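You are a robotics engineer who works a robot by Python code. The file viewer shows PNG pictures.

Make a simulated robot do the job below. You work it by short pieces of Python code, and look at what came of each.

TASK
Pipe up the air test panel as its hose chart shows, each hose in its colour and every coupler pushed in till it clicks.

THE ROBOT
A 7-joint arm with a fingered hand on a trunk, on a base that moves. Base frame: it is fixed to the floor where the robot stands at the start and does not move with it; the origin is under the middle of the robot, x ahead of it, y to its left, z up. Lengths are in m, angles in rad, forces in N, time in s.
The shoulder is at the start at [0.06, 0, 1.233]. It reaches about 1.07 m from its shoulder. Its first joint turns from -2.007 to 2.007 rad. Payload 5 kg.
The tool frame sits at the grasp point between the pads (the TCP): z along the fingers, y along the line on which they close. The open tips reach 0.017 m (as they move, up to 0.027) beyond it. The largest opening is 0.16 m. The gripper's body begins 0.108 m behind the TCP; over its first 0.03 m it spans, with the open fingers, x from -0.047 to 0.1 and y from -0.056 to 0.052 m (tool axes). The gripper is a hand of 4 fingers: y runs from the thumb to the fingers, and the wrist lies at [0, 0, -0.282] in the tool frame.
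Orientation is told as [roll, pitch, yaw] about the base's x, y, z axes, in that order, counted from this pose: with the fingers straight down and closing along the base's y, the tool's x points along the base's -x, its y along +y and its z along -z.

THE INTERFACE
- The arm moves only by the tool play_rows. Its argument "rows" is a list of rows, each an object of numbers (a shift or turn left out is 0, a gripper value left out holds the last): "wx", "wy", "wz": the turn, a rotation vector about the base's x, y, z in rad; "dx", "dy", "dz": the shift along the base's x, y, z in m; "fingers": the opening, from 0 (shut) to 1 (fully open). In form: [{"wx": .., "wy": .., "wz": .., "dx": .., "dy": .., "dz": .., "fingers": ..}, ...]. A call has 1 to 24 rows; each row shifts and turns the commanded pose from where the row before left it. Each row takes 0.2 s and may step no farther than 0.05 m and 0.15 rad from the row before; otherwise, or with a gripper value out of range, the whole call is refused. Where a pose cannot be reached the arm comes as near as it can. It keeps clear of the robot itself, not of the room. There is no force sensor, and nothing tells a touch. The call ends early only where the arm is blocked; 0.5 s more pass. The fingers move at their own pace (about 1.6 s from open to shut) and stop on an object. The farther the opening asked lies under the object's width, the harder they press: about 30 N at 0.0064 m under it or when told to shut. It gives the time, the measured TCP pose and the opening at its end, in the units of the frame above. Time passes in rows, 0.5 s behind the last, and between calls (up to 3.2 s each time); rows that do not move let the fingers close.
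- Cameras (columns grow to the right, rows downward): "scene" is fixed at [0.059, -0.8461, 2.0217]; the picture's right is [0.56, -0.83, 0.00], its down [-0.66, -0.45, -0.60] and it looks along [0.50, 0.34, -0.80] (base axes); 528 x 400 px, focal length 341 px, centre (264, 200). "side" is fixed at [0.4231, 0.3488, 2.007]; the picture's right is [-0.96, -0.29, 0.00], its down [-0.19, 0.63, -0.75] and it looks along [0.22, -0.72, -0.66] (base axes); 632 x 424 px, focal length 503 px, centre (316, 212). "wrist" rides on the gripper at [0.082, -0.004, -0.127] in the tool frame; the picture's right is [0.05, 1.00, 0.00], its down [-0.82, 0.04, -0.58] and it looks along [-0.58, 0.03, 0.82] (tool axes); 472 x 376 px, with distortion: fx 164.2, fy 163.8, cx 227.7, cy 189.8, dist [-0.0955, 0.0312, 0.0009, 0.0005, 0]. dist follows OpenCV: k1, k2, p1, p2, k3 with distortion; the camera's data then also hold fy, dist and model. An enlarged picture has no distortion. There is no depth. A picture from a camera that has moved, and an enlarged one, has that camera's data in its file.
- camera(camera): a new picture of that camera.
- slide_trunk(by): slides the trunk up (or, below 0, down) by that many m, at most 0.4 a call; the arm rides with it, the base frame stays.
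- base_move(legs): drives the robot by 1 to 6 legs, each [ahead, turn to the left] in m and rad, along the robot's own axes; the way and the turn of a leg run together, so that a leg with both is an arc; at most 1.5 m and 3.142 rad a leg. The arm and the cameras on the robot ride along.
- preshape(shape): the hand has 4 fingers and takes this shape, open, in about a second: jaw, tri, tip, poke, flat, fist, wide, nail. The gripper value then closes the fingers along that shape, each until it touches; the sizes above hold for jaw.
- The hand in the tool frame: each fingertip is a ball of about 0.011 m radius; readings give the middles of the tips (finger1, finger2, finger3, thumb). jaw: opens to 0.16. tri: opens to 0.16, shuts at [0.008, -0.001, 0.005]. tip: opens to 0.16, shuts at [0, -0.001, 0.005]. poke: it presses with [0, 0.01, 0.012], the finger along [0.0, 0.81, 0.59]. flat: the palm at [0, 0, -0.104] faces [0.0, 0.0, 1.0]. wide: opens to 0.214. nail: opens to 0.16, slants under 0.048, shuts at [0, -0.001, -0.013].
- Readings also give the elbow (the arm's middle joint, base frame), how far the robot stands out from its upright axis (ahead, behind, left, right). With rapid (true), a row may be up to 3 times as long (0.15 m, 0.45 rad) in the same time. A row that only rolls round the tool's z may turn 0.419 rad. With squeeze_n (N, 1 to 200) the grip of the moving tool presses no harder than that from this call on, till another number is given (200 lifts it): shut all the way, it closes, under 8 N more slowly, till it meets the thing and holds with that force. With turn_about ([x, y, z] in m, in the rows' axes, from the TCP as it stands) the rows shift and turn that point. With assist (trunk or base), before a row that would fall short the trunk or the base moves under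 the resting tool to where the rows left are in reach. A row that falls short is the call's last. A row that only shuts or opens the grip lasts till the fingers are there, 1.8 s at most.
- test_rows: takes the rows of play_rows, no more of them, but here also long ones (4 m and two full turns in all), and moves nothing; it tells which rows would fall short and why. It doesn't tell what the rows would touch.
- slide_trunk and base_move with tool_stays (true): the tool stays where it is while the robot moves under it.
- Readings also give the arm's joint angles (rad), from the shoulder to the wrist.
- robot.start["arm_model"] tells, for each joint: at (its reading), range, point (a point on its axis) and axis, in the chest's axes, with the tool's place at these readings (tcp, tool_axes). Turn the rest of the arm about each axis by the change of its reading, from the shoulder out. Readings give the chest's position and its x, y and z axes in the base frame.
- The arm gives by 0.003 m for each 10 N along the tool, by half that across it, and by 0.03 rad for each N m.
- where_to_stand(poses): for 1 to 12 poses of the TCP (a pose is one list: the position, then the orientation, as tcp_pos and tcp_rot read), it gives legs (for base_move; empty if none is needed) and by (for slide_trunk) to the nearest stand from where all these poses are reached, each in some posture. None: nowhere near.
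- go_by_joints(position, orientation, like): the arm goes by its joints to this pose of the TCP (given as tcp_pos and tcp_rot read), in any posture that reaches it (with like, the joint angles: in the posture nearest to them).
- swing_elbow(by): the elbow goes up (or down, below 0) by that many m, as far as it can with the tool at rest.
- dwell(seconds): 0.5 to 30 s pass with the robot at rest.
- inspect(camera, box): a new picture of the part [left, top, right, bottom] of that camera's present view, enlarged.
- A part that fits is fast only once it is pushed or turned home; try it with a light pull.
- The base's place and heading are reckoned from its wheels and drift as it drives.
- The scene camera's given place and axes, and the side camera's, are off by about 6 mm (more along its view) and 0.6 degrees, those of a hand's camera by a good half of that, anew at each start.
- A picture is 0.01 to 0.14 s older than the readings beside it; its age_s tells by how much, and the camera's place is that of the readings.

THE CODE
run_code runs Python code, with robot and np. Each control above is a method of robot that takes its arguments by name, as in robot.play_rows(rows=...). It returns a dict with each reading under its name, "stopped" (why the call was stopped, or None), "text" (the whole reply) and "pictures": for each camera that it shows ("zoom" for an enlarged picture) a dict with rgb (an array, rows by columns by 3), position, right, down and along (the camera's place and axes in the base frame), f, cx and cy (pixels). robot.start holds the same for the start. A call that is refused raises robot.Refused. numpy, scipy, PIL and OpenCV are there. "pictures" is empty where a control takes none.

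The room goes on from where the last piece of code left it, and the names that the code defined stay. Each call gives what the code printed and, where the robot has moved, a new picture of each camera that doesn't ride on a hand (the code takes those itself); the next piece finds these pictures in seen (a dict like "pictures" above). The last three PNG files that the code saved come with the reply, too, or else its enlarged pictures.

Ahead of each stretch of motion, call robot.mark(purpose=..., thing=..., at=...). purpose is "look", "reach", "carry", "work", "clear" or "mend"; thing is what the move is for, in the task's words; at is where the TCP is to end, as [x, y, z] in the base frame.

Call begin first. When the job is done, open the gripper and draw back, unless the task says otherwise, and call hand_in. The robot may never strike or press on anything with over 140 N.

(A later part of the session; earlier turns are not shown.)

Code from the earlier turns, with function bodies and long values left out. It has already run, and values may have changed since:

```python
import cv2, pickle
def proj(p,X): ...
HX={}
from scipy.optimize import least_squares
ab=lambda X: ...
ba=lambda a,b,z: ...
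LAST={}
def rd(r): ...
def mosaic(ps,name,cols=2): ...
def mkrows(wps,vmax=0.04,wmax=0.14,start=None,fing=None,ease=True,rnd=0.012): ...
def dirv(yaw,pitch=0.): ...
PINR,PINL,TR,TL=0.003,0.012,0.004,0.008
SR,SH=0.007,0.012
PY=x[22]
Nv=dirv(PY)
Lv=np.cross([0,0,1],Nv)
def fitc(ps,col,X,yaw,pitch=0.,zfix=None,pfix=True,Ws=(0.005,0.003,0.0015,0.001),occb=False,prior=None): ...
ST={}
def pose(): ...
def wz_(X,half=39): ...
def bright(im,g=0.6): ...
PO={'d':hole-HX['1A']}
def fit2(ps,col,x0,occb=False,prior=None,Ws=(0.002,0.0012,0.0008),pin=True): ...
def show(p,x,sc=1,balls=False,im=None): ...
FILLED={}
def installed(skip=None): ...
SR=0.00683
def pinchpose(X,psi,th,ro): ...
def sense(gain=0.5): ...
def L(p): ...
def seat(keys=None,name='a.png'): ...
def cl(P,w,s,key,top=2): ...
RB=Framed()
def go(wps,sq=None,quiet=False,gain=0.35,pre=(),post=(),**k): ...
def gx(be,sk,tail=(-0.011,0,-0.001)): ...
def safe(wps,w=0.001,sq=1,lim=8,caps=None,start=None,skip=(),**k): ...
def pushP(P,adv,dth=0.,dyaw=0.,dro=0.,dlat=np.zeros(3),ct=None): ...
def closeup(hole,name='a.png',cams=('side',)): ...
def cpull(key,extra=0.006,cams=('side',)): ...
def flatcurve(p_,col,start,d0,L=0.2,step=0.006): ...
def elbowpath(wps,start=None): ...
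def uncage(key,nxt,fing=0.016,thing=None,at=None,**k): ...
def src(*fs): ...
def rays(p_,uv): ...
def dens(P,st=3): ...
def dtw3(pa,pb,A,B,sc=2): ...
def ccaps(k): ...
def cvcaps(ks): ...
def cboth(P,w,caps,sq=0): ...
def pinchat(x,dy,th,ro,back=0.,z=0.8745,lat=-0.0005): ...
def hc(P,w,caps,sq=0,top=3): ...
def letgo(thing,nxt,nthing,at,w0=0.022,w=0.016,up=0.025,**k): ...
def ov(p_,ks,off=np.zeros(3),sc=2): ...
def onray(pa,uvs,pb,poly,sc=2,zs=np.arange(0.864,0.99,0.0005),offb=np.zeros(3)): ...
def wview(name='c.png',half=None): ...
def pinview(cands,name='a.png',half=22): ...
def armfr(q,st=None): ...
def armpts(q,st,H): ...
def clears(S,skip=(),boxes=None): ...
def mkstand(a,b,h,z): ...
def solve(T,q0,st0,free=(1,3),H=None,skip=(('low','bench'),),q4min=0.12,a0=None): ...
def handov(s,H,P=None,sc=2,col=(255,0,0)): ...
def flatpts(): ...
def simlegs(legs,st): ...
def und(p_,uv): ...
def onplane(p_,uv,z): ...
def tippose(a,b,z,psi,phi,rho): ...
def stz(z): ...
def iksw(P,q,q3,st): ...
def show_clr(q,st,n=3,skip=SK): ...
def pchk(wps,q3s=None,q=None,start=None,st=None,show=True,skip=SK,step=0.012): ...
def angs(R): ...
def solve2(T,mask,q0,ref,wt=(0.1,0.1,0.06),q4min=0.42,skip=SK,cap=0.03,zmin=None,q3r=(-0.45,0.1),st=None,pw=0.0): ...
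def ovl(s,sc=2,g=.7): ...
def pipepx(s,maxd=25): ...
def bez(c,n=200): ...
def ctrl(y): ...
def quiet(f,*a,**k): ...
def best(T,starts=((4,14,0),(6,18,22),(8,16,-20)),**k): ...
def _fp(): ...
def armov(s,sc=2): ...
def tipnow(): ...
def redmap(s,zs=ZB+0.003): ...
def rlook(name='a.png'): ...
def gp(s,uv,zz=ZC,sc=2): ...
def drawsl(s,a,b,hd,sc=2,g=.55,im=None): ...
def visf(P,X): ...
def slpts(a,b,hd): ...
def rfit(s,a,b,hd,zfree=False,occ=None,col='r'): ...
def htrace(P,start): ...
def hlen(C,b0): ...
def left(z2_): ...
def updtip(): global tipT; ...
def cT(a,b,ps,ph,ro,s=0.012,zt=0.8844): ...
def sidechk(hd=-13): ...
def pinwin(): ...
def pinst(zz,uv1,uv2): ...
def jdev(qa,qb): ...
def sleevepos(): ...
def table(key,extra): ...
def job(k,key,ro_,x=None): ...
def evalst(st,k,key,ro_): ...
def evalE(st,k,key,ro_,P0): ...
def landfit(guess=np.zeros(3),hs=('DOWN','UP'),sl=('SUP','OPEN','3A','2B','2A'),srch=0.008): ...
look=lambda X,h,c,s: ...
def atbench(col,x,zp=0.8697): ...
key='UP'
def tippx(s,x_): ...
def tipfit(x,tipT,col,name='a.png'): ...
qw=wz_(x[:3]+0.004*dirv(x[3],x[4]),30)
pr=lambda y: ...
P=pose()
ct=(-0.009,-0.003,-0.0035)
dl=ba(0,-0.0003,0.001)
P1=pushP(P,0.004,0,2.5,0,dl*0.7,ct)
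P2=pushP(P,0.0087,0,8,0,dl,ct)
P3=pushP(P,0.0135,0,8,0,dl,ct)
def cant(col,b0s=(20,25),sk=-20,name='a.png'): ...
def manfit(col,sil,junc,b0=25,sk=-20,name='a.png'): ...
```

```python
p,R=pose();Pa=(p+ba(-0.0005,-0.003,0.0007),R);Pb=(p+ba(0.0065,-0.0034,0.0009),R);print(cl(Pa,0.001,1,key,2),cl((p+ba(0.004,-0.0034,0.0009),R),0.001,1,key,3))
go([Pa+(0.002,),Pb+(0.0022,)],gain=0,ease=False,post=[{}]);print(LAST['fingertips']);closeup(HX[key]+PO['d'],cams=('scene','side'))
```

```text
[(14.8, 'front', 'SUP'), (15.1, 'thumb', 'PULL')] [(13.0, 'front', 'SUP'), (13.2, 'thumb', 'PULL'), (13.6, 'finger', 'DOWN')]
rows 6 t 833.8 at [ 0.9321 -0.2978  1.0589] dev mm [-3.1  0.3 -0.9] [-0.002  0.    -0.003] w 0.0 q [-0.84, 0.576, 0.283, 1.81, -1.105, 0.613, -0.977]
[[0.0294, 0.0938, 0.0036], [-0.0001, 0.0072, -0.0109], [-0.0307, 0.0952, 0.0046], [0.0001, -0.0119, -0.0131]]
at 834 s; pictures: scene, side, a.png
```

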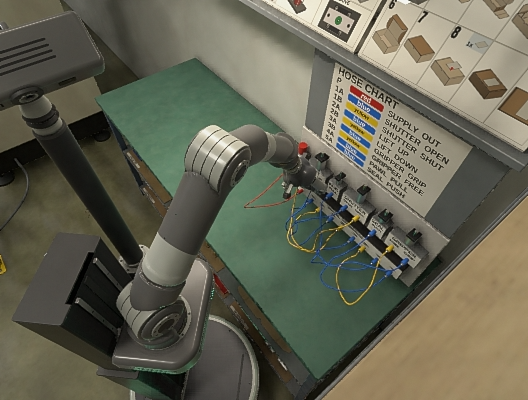

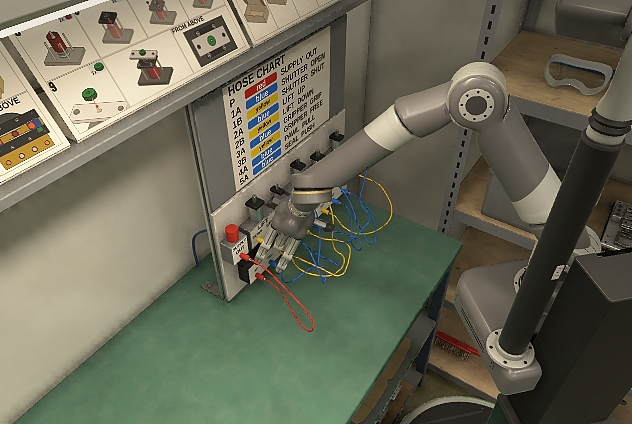

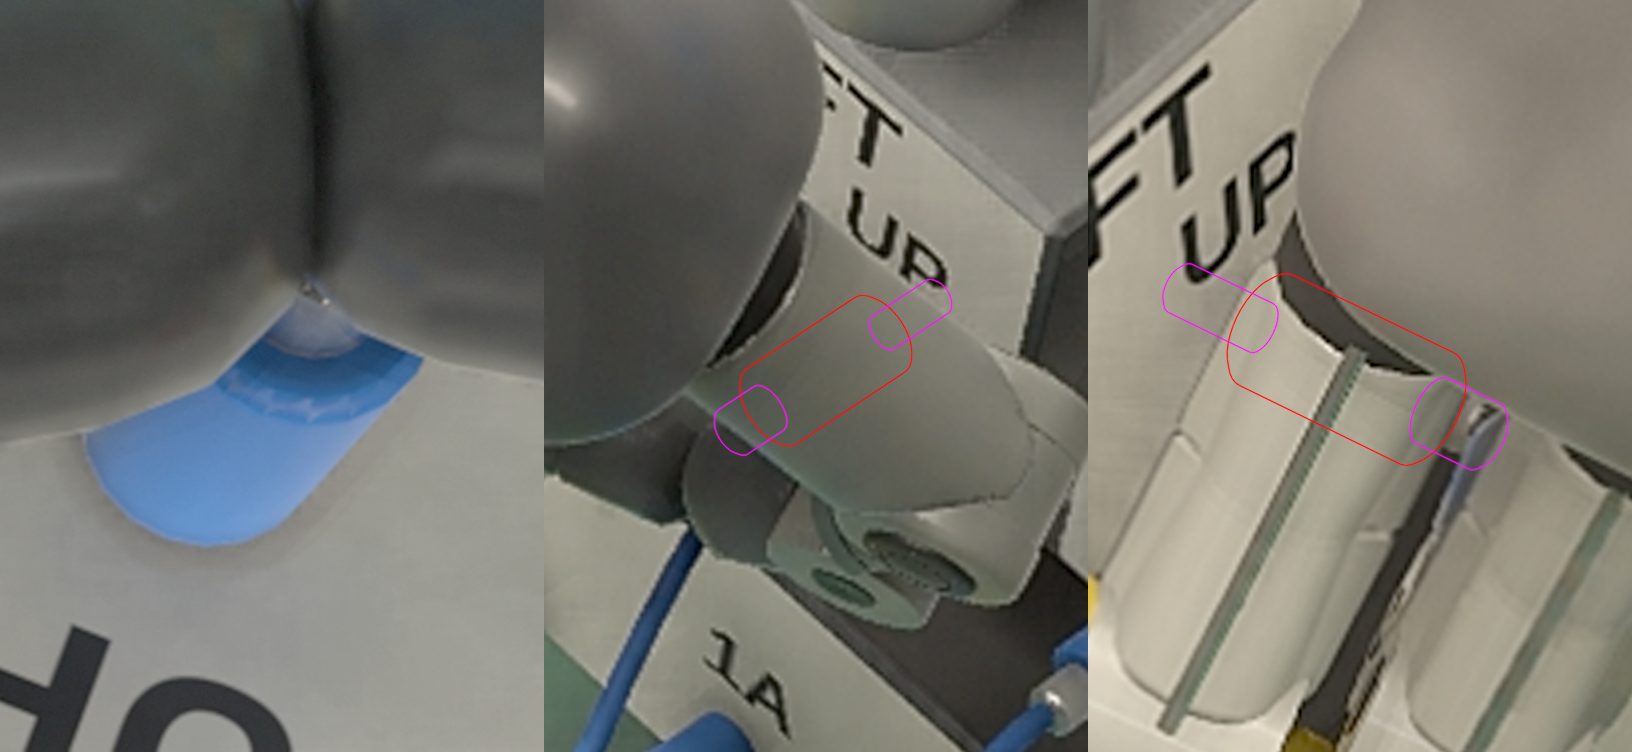

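```python
def faceview(name=None):
    cmd0=ST['cmd'];ST['cmd']=ST['meas'];h_=HX[key]+PO['d'];q=wz_(h_+np.array([0,0,0.008]),30);ST['cmd']=cmd0
    t=np.arange(-0.02,0.02,0.00005);u=np.arange(0.03,-0.01,-0.00005);Xg=h_-t[None,:,None]*Lv+u[:,None,None]*np.array([0,0,1.])
    uv=proj(q,Xg).astype(np.float32)-.5;v=h_-np.array(q['position']);print('view slope',round(float(-v[2]/(v@Nv)),2))
    return bright(cv2.remap(np.asarray(q['rgb']),uv[...,0],uv[...,1],cv2.INTER_CUBIC),.6)
f1=faceview();cpull(key,0.007,cams=('scene','side'));f2=faceview();mosaic([f1,f2],'b.png',2)
```

```text
view slope 0.43
rows 4 t 835.0 at [ 0.9221 -0.2978  1.0589] dev mm [ 0.3  0.1 -0.2] [-0.002 -0.    -0.004] w 0.0 q [-0.843, 0.562, 0.281, 1.831, -1.108, 0.606, -0.96]
hand came back 6.7 elbow [ 0.52 -0.39  1.56]
view slope 0.42
at 835 s; pictures: scene, side, a.png, b.png
```

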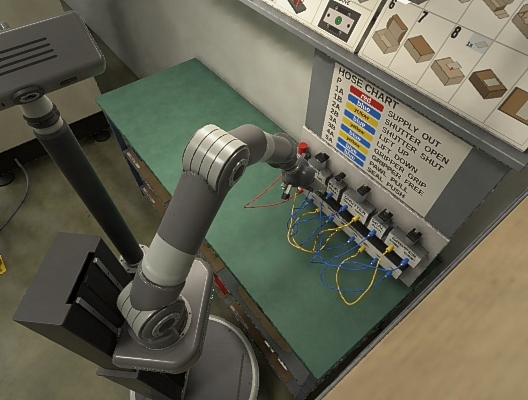

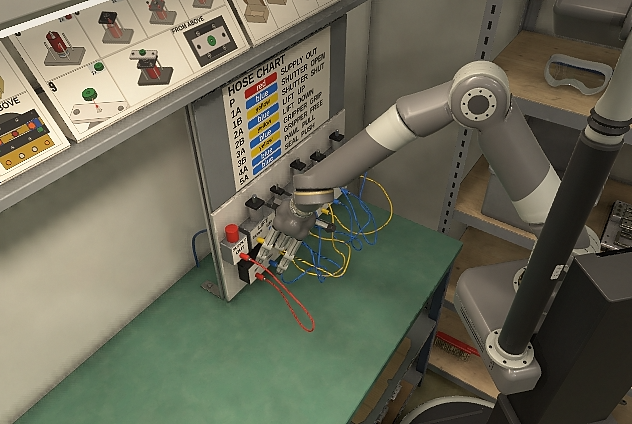

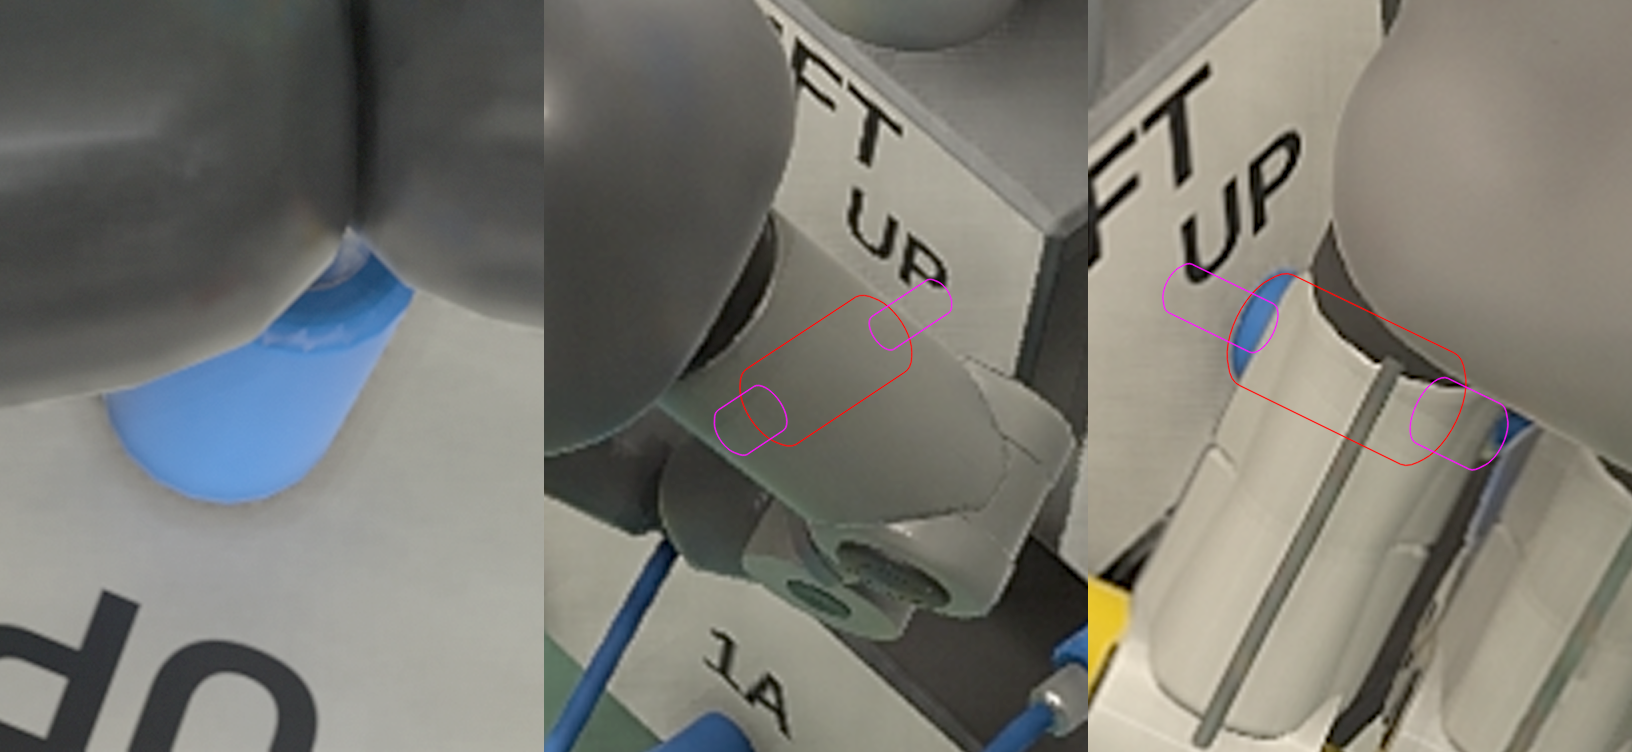

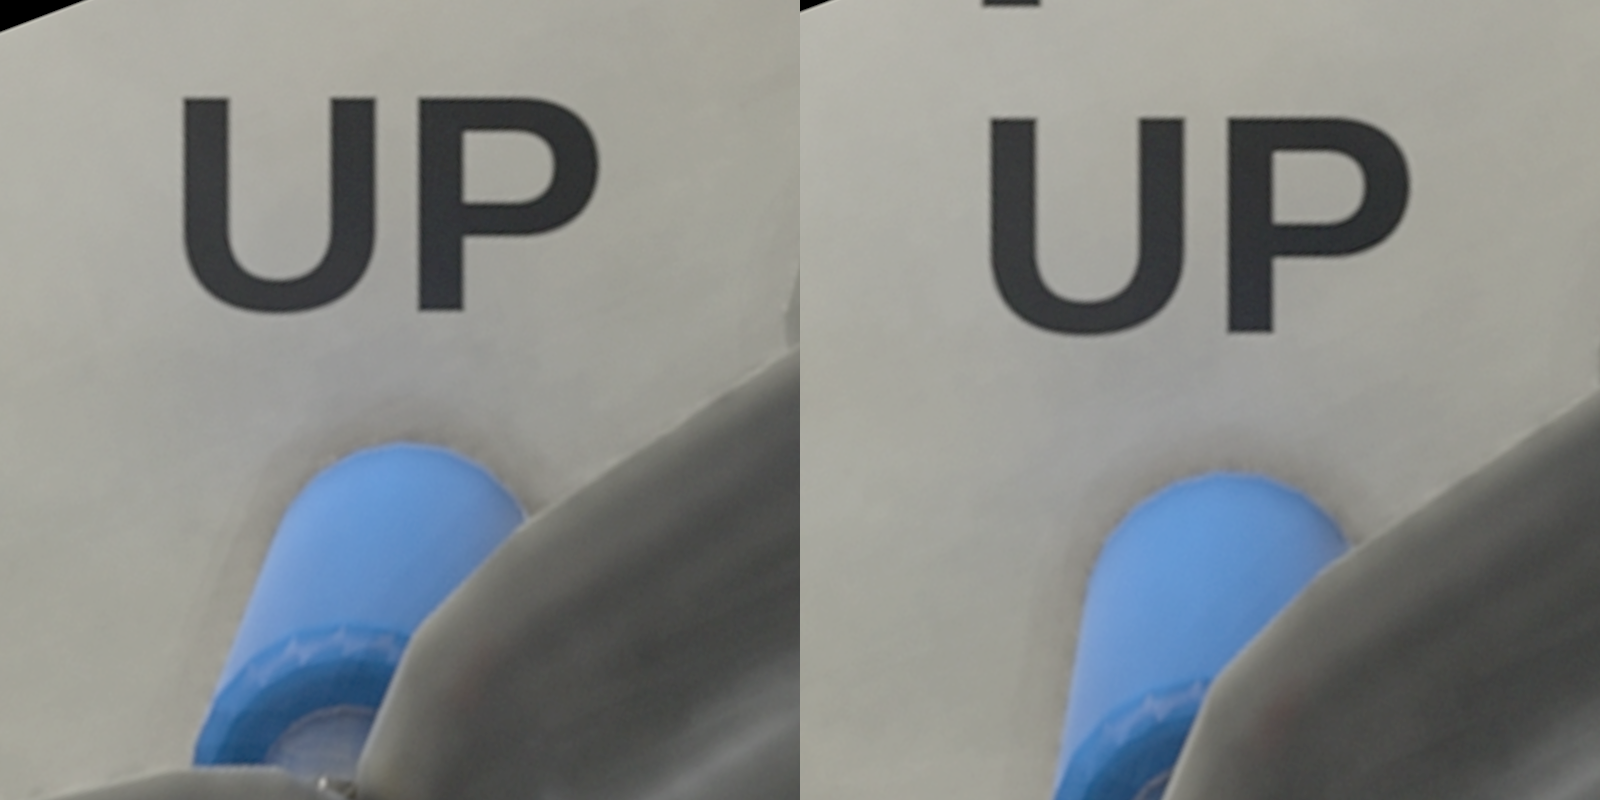

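```python
def rect(q,h_):
    t=np.arange(-0.02,0.02,0.00005);u=np.arange(0.025,-0.02,-0.00005);Xg=h_-t[None,:,None]*Lv+u[:,None,None]*np.array([0,0,1.])
    uv=proj(q,Xg).astype(np.float32)-.5;print('cam',np.round(1000*ab(np.array(q['position'])-h_),1))
    return bright(cv2.remap(np.asarray(q['rgb']),uv[...,0],uv[...,1],cv2.INTER_CUBIC),.6)
h_=HX[key]+PO['d'];cmd0=ST['cmd'];ST['cmd']=ST['meas'];qn=wz_(h_+np.array([0,0,0.002]),34);ST['cmd']=cmd0
mosaic([rect(qw,h_),rect(qn,h_)],'a.png',2)
```

```text
cam [-187.9    5.2   70.1]
cam [-172.   -17.3   72.3]
at 835 s; pictures: a.png
```

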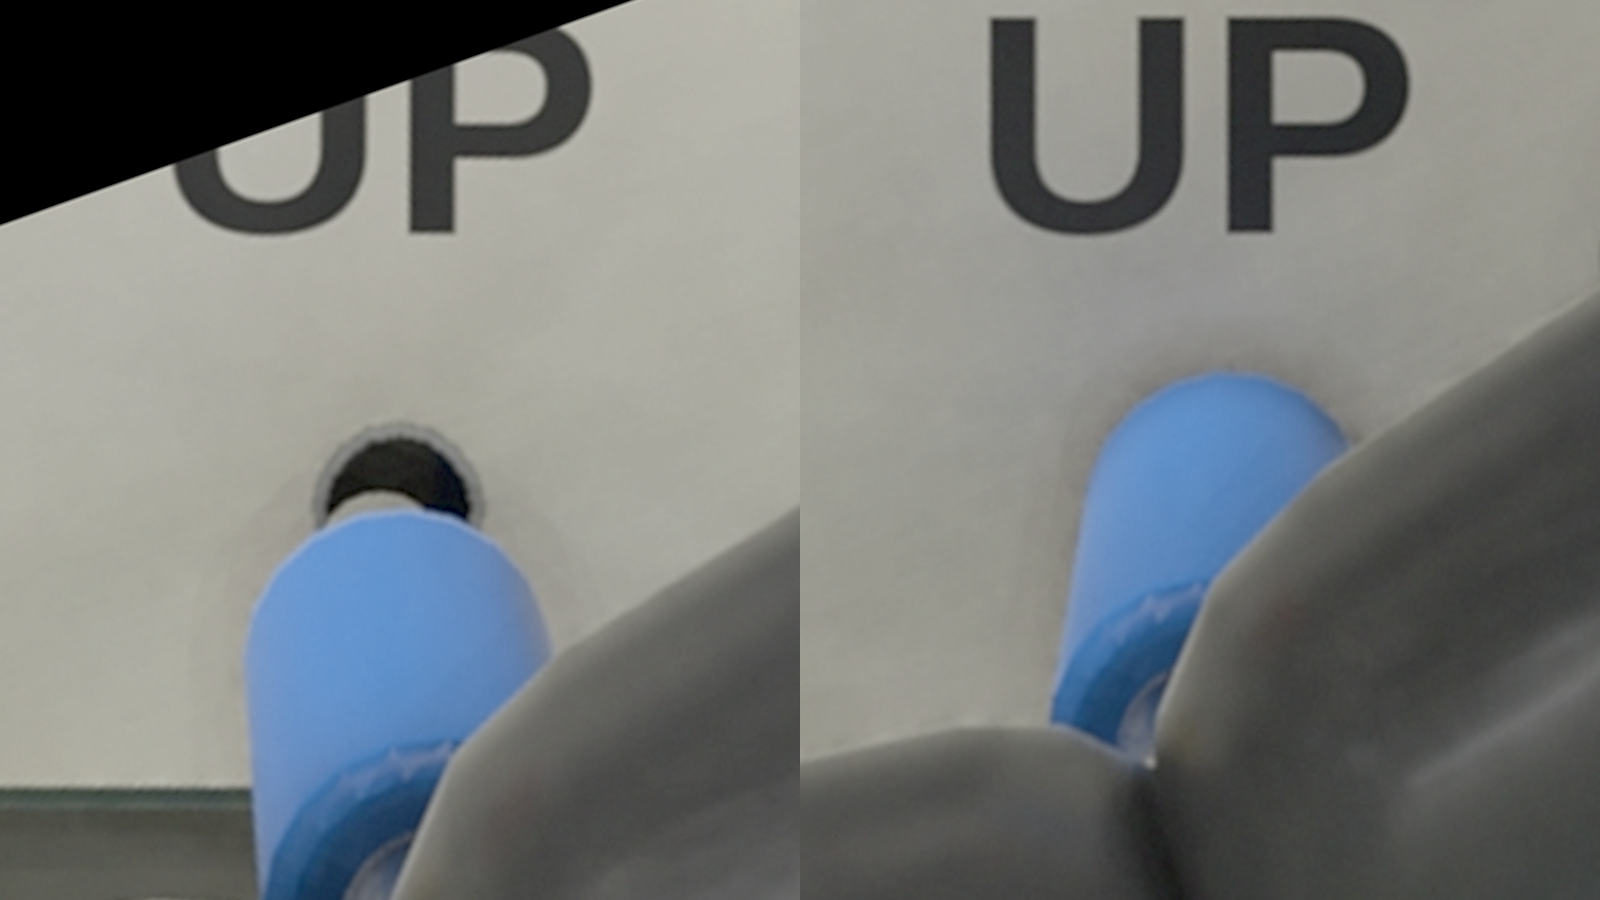

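```python
p,R=pose();RB.mark(purpose='work',thing='coupler into socket LIFT UP (press home)',at=L(p+ba(0.0115,0,-0.0019)))
go([(p+ba(0.005,0,-0.001),R,0.0025),(p+ba(0.0085,0,-0.0019),R,0.002),(p+ba(0.0118,0,-0.0019),R,0.002)],gain=0,ease=False,post=[{}]);print(LAST['fingertips'])
def rectnow():
    h_=HX[key]+PO['d'];cmd0=ST['cmd'];ST['cmd']=ST['meas'];qn=wz_(h_+np.array([0,0,0.002]),34);ST['cmd']=cmd0;return rect(qn,h_)
r1=rectnow();mosaic([r1],'b.png',1);closeup(HX[key]+PO['d'],cams=('scene','side'))
```

```text
rows 7 t 836.5 at [ 0.9339 -0.2978  1.057 ] dev mm [-4.6  0.3  0. ] [-0.002  0.002 -0.005] w 0.0 q [-0.838, 0.581, 0.283, 1.805, -1.101, 0.616, -0.981]
[[0.0307, 0.094, 0.0039], [0.0002, 0.007, -0.0105], [-0.0306, 0.0942, 0.0045], [-0.0001, -0.0126, -0.0133]]
cam [-165.   -17.    70.9]
at 837 s; pictures: scene, side, b.png, a.png
```

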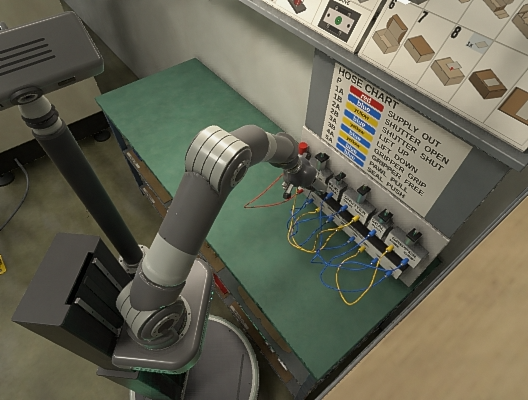

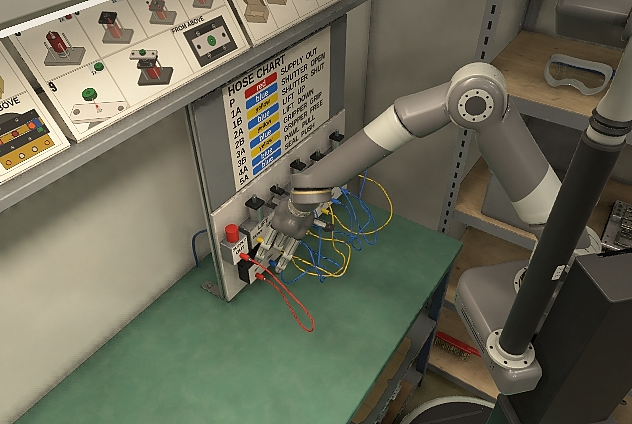

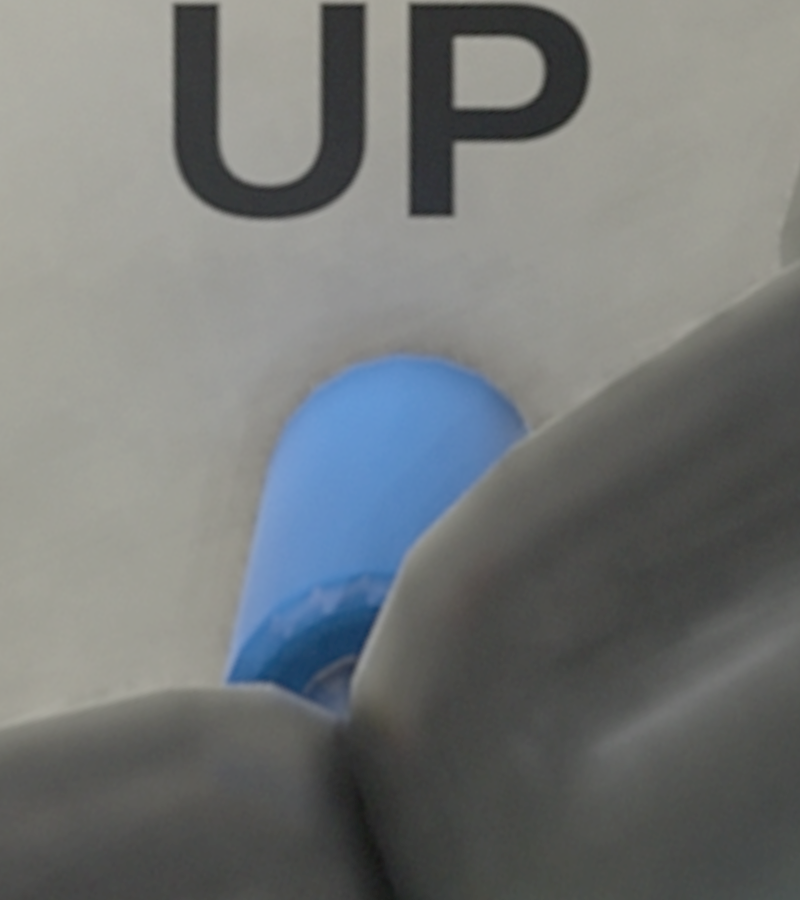

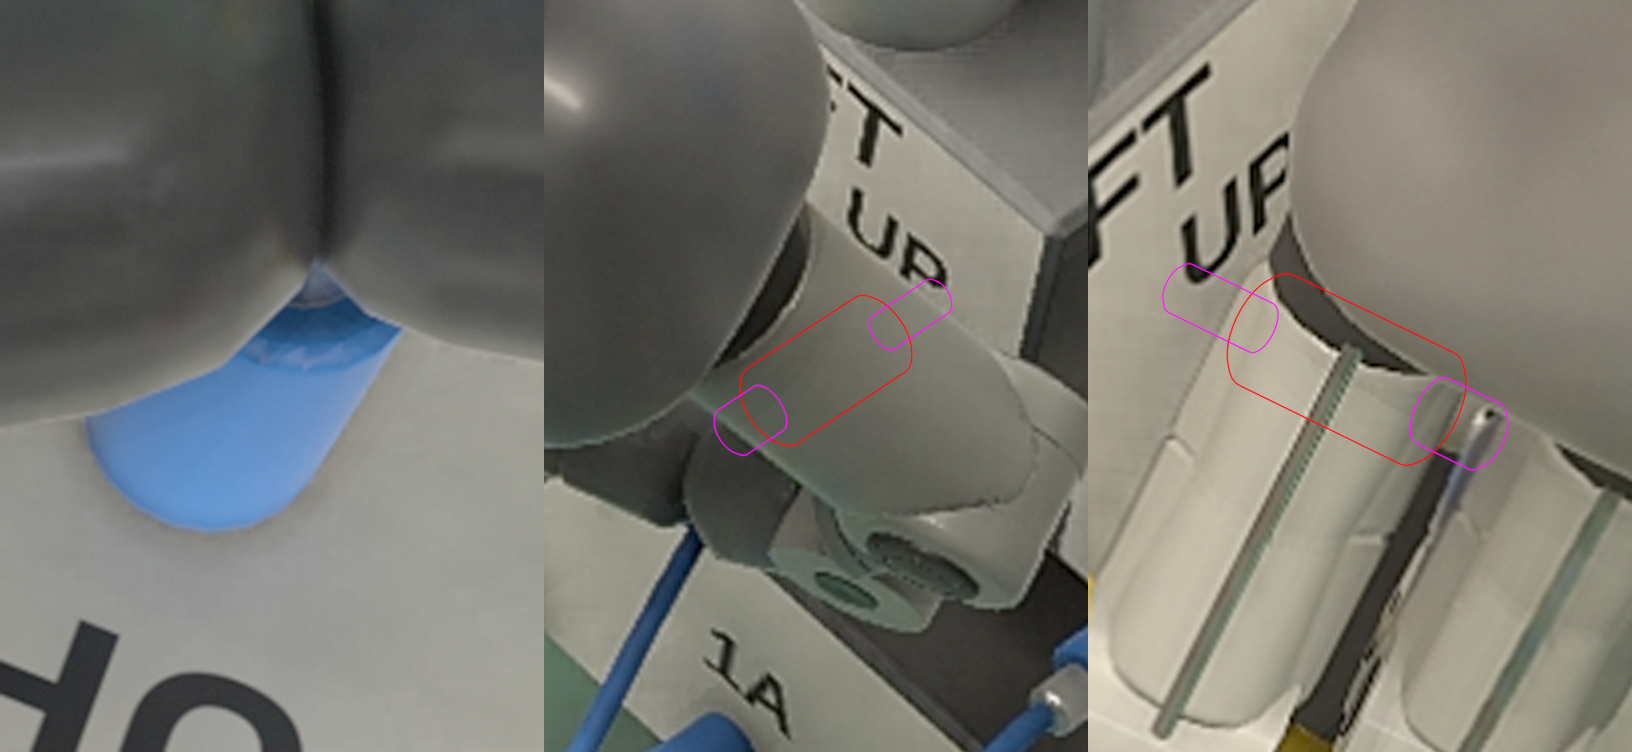

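```python
cpull(key,0.0100,cams=('scene','side'));r2=rectnow();mosaic([r1,r2],'b.png',2)
```

```text
rows 6 t 838.1 at [ 0.9193 -0.2978  1.057 ] dev mm [4.2 0.2 1.4] [-0.002 -0.002 -0.003] w 0.0 q [-0.843, 0.562, 0.278, 1.834, -1.112, 0.6, -0.955]
hand came back 5.8 elbow [ 0.52 -0.39  1.56]
cam [-171.   -17.5   71.8]
at 838 s; pictures: scene, side, a.png, b.png
```

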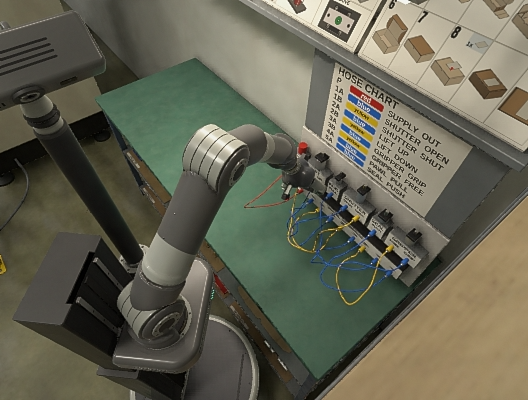

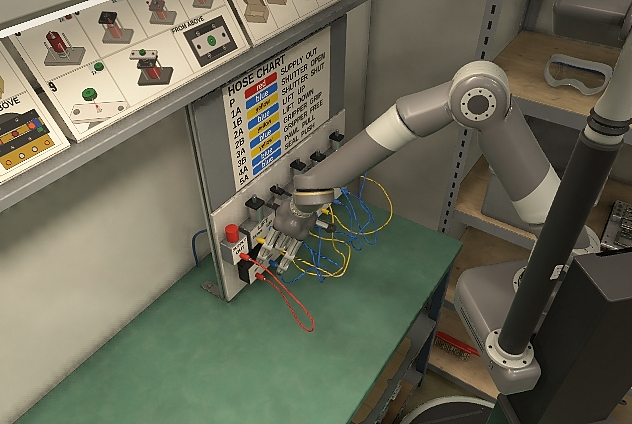

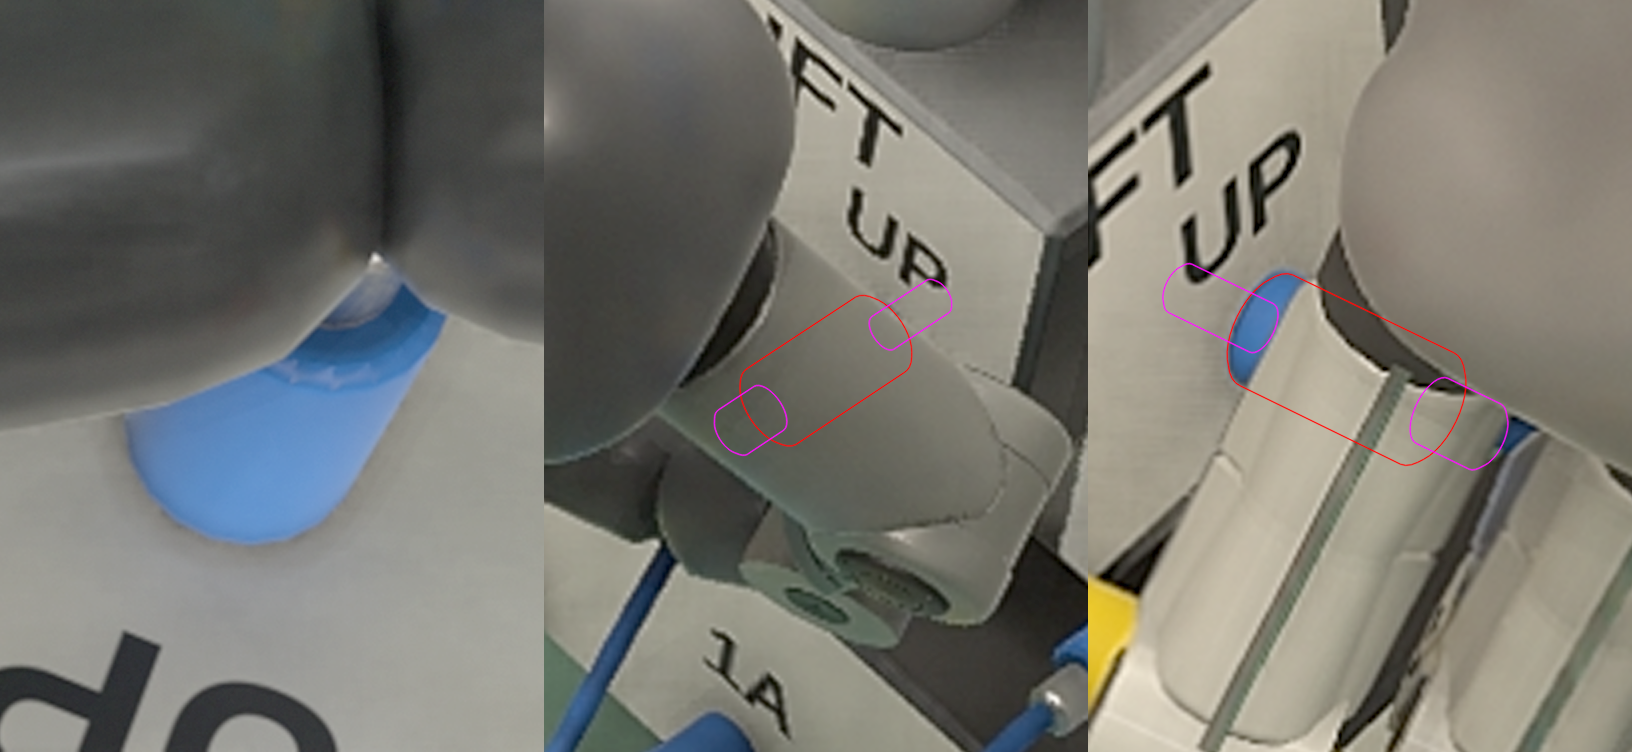

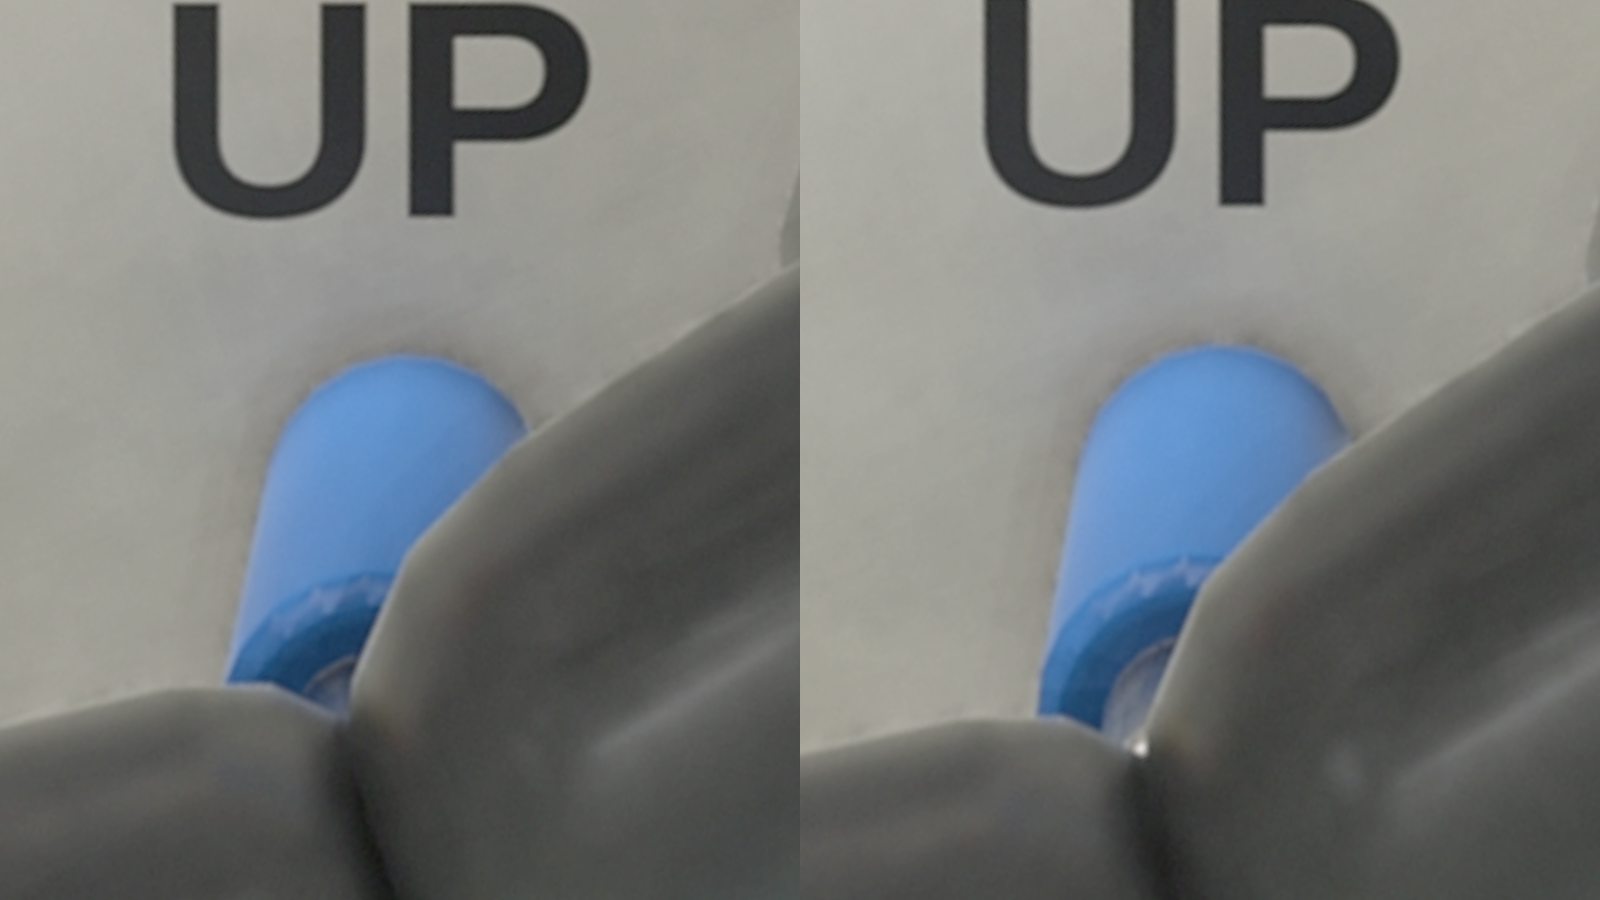

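```python
FILLED['UP']='b'
p,R=pose();ST['cmd']=(p+0.003*Nv,R)
p,R=pose()
W=[(p-0.05*R[:,2]+ba(-0.012,0,0.008),R,0.018),pinchpose(ba(0.80,-0.31,1.15),14,18,-8)+(0.03,)]
Wend=[pinchpose(ba(0.67,-0.34,1.15),16,14,0)+(0.035,)]
P1=(p-0.022*R[:,2]-0.002*Nv,R,0.012)
elbowpath([P1]+W+Wend);ok=safe([P1]+W+Wend,w=0.016,sq=0,caps=installed('UP'));print(ok)
if ok:
    RB.mark(purpose='clear',thing='hose in socket LIFT UP',at=L(Wend[0][0]))
    rows1,ps1=mkrows([P1]+W,start=pose(),fing=0.016,ease=False)
    rows2,ps2=mkrows(Wend,start=ps1[-1],fing=0.16,ease=False)
    print(len(rows1),len(rows2),[round(r_.get('fingers',-1),2) for r_ in rows1+rows2])
    rows=[dict(dx=float(0.003*Nv[0]),dy=float(0.003*Nv[1]),fingers=0.0),dict(fingers=0.1,dx=float(0.001*Nv[0]),dy=float(0.001*Nv[1])),dict(dx=float(-0.001*Nv[0]),dy=float(-0.001*Nv[1]))]+rows1+rows2+[{},{},{}]
    print(len(rows))
ST['cmd']=(p-0.003*Nv,R)
```

```text
elbow b min -0.42 end [ 0.29 -0.39  1.64]
clear 36 [(16.2, 0, 'front', 'SUP'), (18.2, 0, 'thumb', 'PULL'), (22.0, 0, 'finger', 'DOWN'), (47.2, 4, 'thumb', 'pawl')]
track [-0.32 -0.1   0.6   2.38 -0.03  0.71 -2.  ] (np.float64(0.0), np.float64(0.19), np.float64(0.16))
13 rows: every row is in reach
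True
8 4 [0.1, 0.1, 0.1, 0.1, 0.1, 0.1, 0.1, 0.1, 1.0, 1.0, 1.0, 1.0]
18
at 838 s; pictures: scene, side
```

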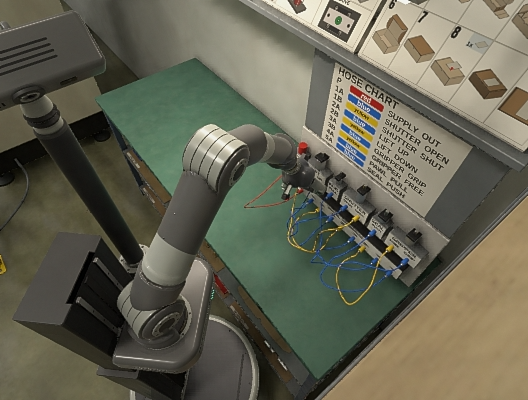

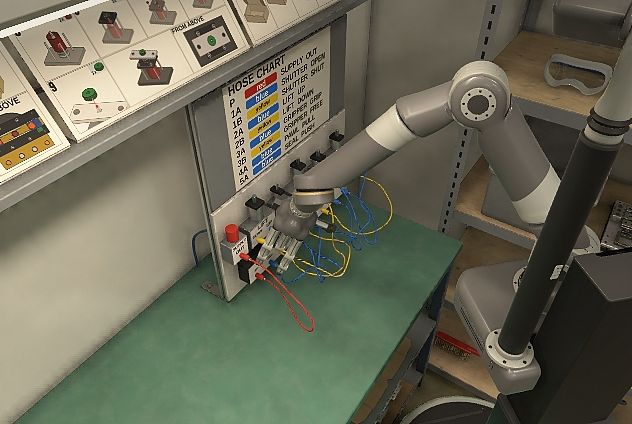

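```python
r=rd(RB.play_rows(rows=rows,squeeze_n=30));sense(1);print(r.get('stopped'),ab(pose()[0]),LAST['width'],ab(np.array(LAST['elbow'])))
seat(['SUP','DOWN','UP','PULL','OPEN','SHUT','PUSH','FREE','GRIP'],'a.png')
seat(['P','1A','1B','2A','2B','3A','3B','4A','5A'],'b.png')
```

```text
None [ 0.6733 -0.3388  1.1366] 0.1587 [ 0.2883 -0.3928  1.6385]
SUP [(0.0, 156, 0.47), (-0.4, 78, 0.35), (-0.4, 78, 0.45)]
DOWN [(-0.1, 154, 0.42), (-0.2, 76, 0.44), (-0.3, 78, 0.44)]
UP [(0.2, 154, 0.49), (0.1, 75, 0.41), (0.1, 78, 0.47)]
PULL [(-0.0, 154, 0.63), (0.1, 76, 0.57), (-0.2, 78, 0.6)]
OPEN [(-0.0, 154, 0.5), (-0.2, 77, 0.4), (-0.6, 78, 0.57)]
SHUT [(-0.1, 151, 0.63), (-0.2, 77, 0.63), (-0.6, 78, 0.78)]
PUSH [(0.1, 154, 0.47), (-0.2, 76, 0.35), (-0.5, 78, 0.48)]
FREE [(-0.1, 155, 0.29), (-0.3, 77, 0.51), (-1.2, 78, 0.17)]
GRIP [(0.2, 154, 0.27), (-0.1, 76, 0.46), (-0.7, 78, 0.12)]
P [(-0.2, 155, 0.44), (-0.2, 77, 0.36), (-0.4, 78, 0.3)]
1A [(0.3, 154, 0.33), (0.3, 76, 0.19), (0.1, 78, 0.48)]
1B [(0.5, 134, 0.62), (0.4, 60, 0.79), (0.2, 74, 0.63)]
2A [(0.2, 151, 0.38), (0.3, 77, 0.26), (-0.0, 74, 0.43)]
2B [(-0.1, 145, 0.52), (-0.2, 67, 0.49), (-0.4, 78, 0.58)]
3A [(0.1, 143, 0.28), (0.1, 76, 0.21), (-0.3, 68, 0.39)]
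3B [(0.0, 156, 0.67), (0.2, 77, 0.47), (-0.1, 79, 0.72)]
4A [(0.0, 155, 0.43), (-0.1, 77, 0.38), (-0.7, 78, 0.45)]
5A [(-0.1, 134, 0.3), (-0.5, 69, 0.29), (-0.9, 68, 0.29)]
at 842 s; pictures: scene, side, a.png, b.png
```

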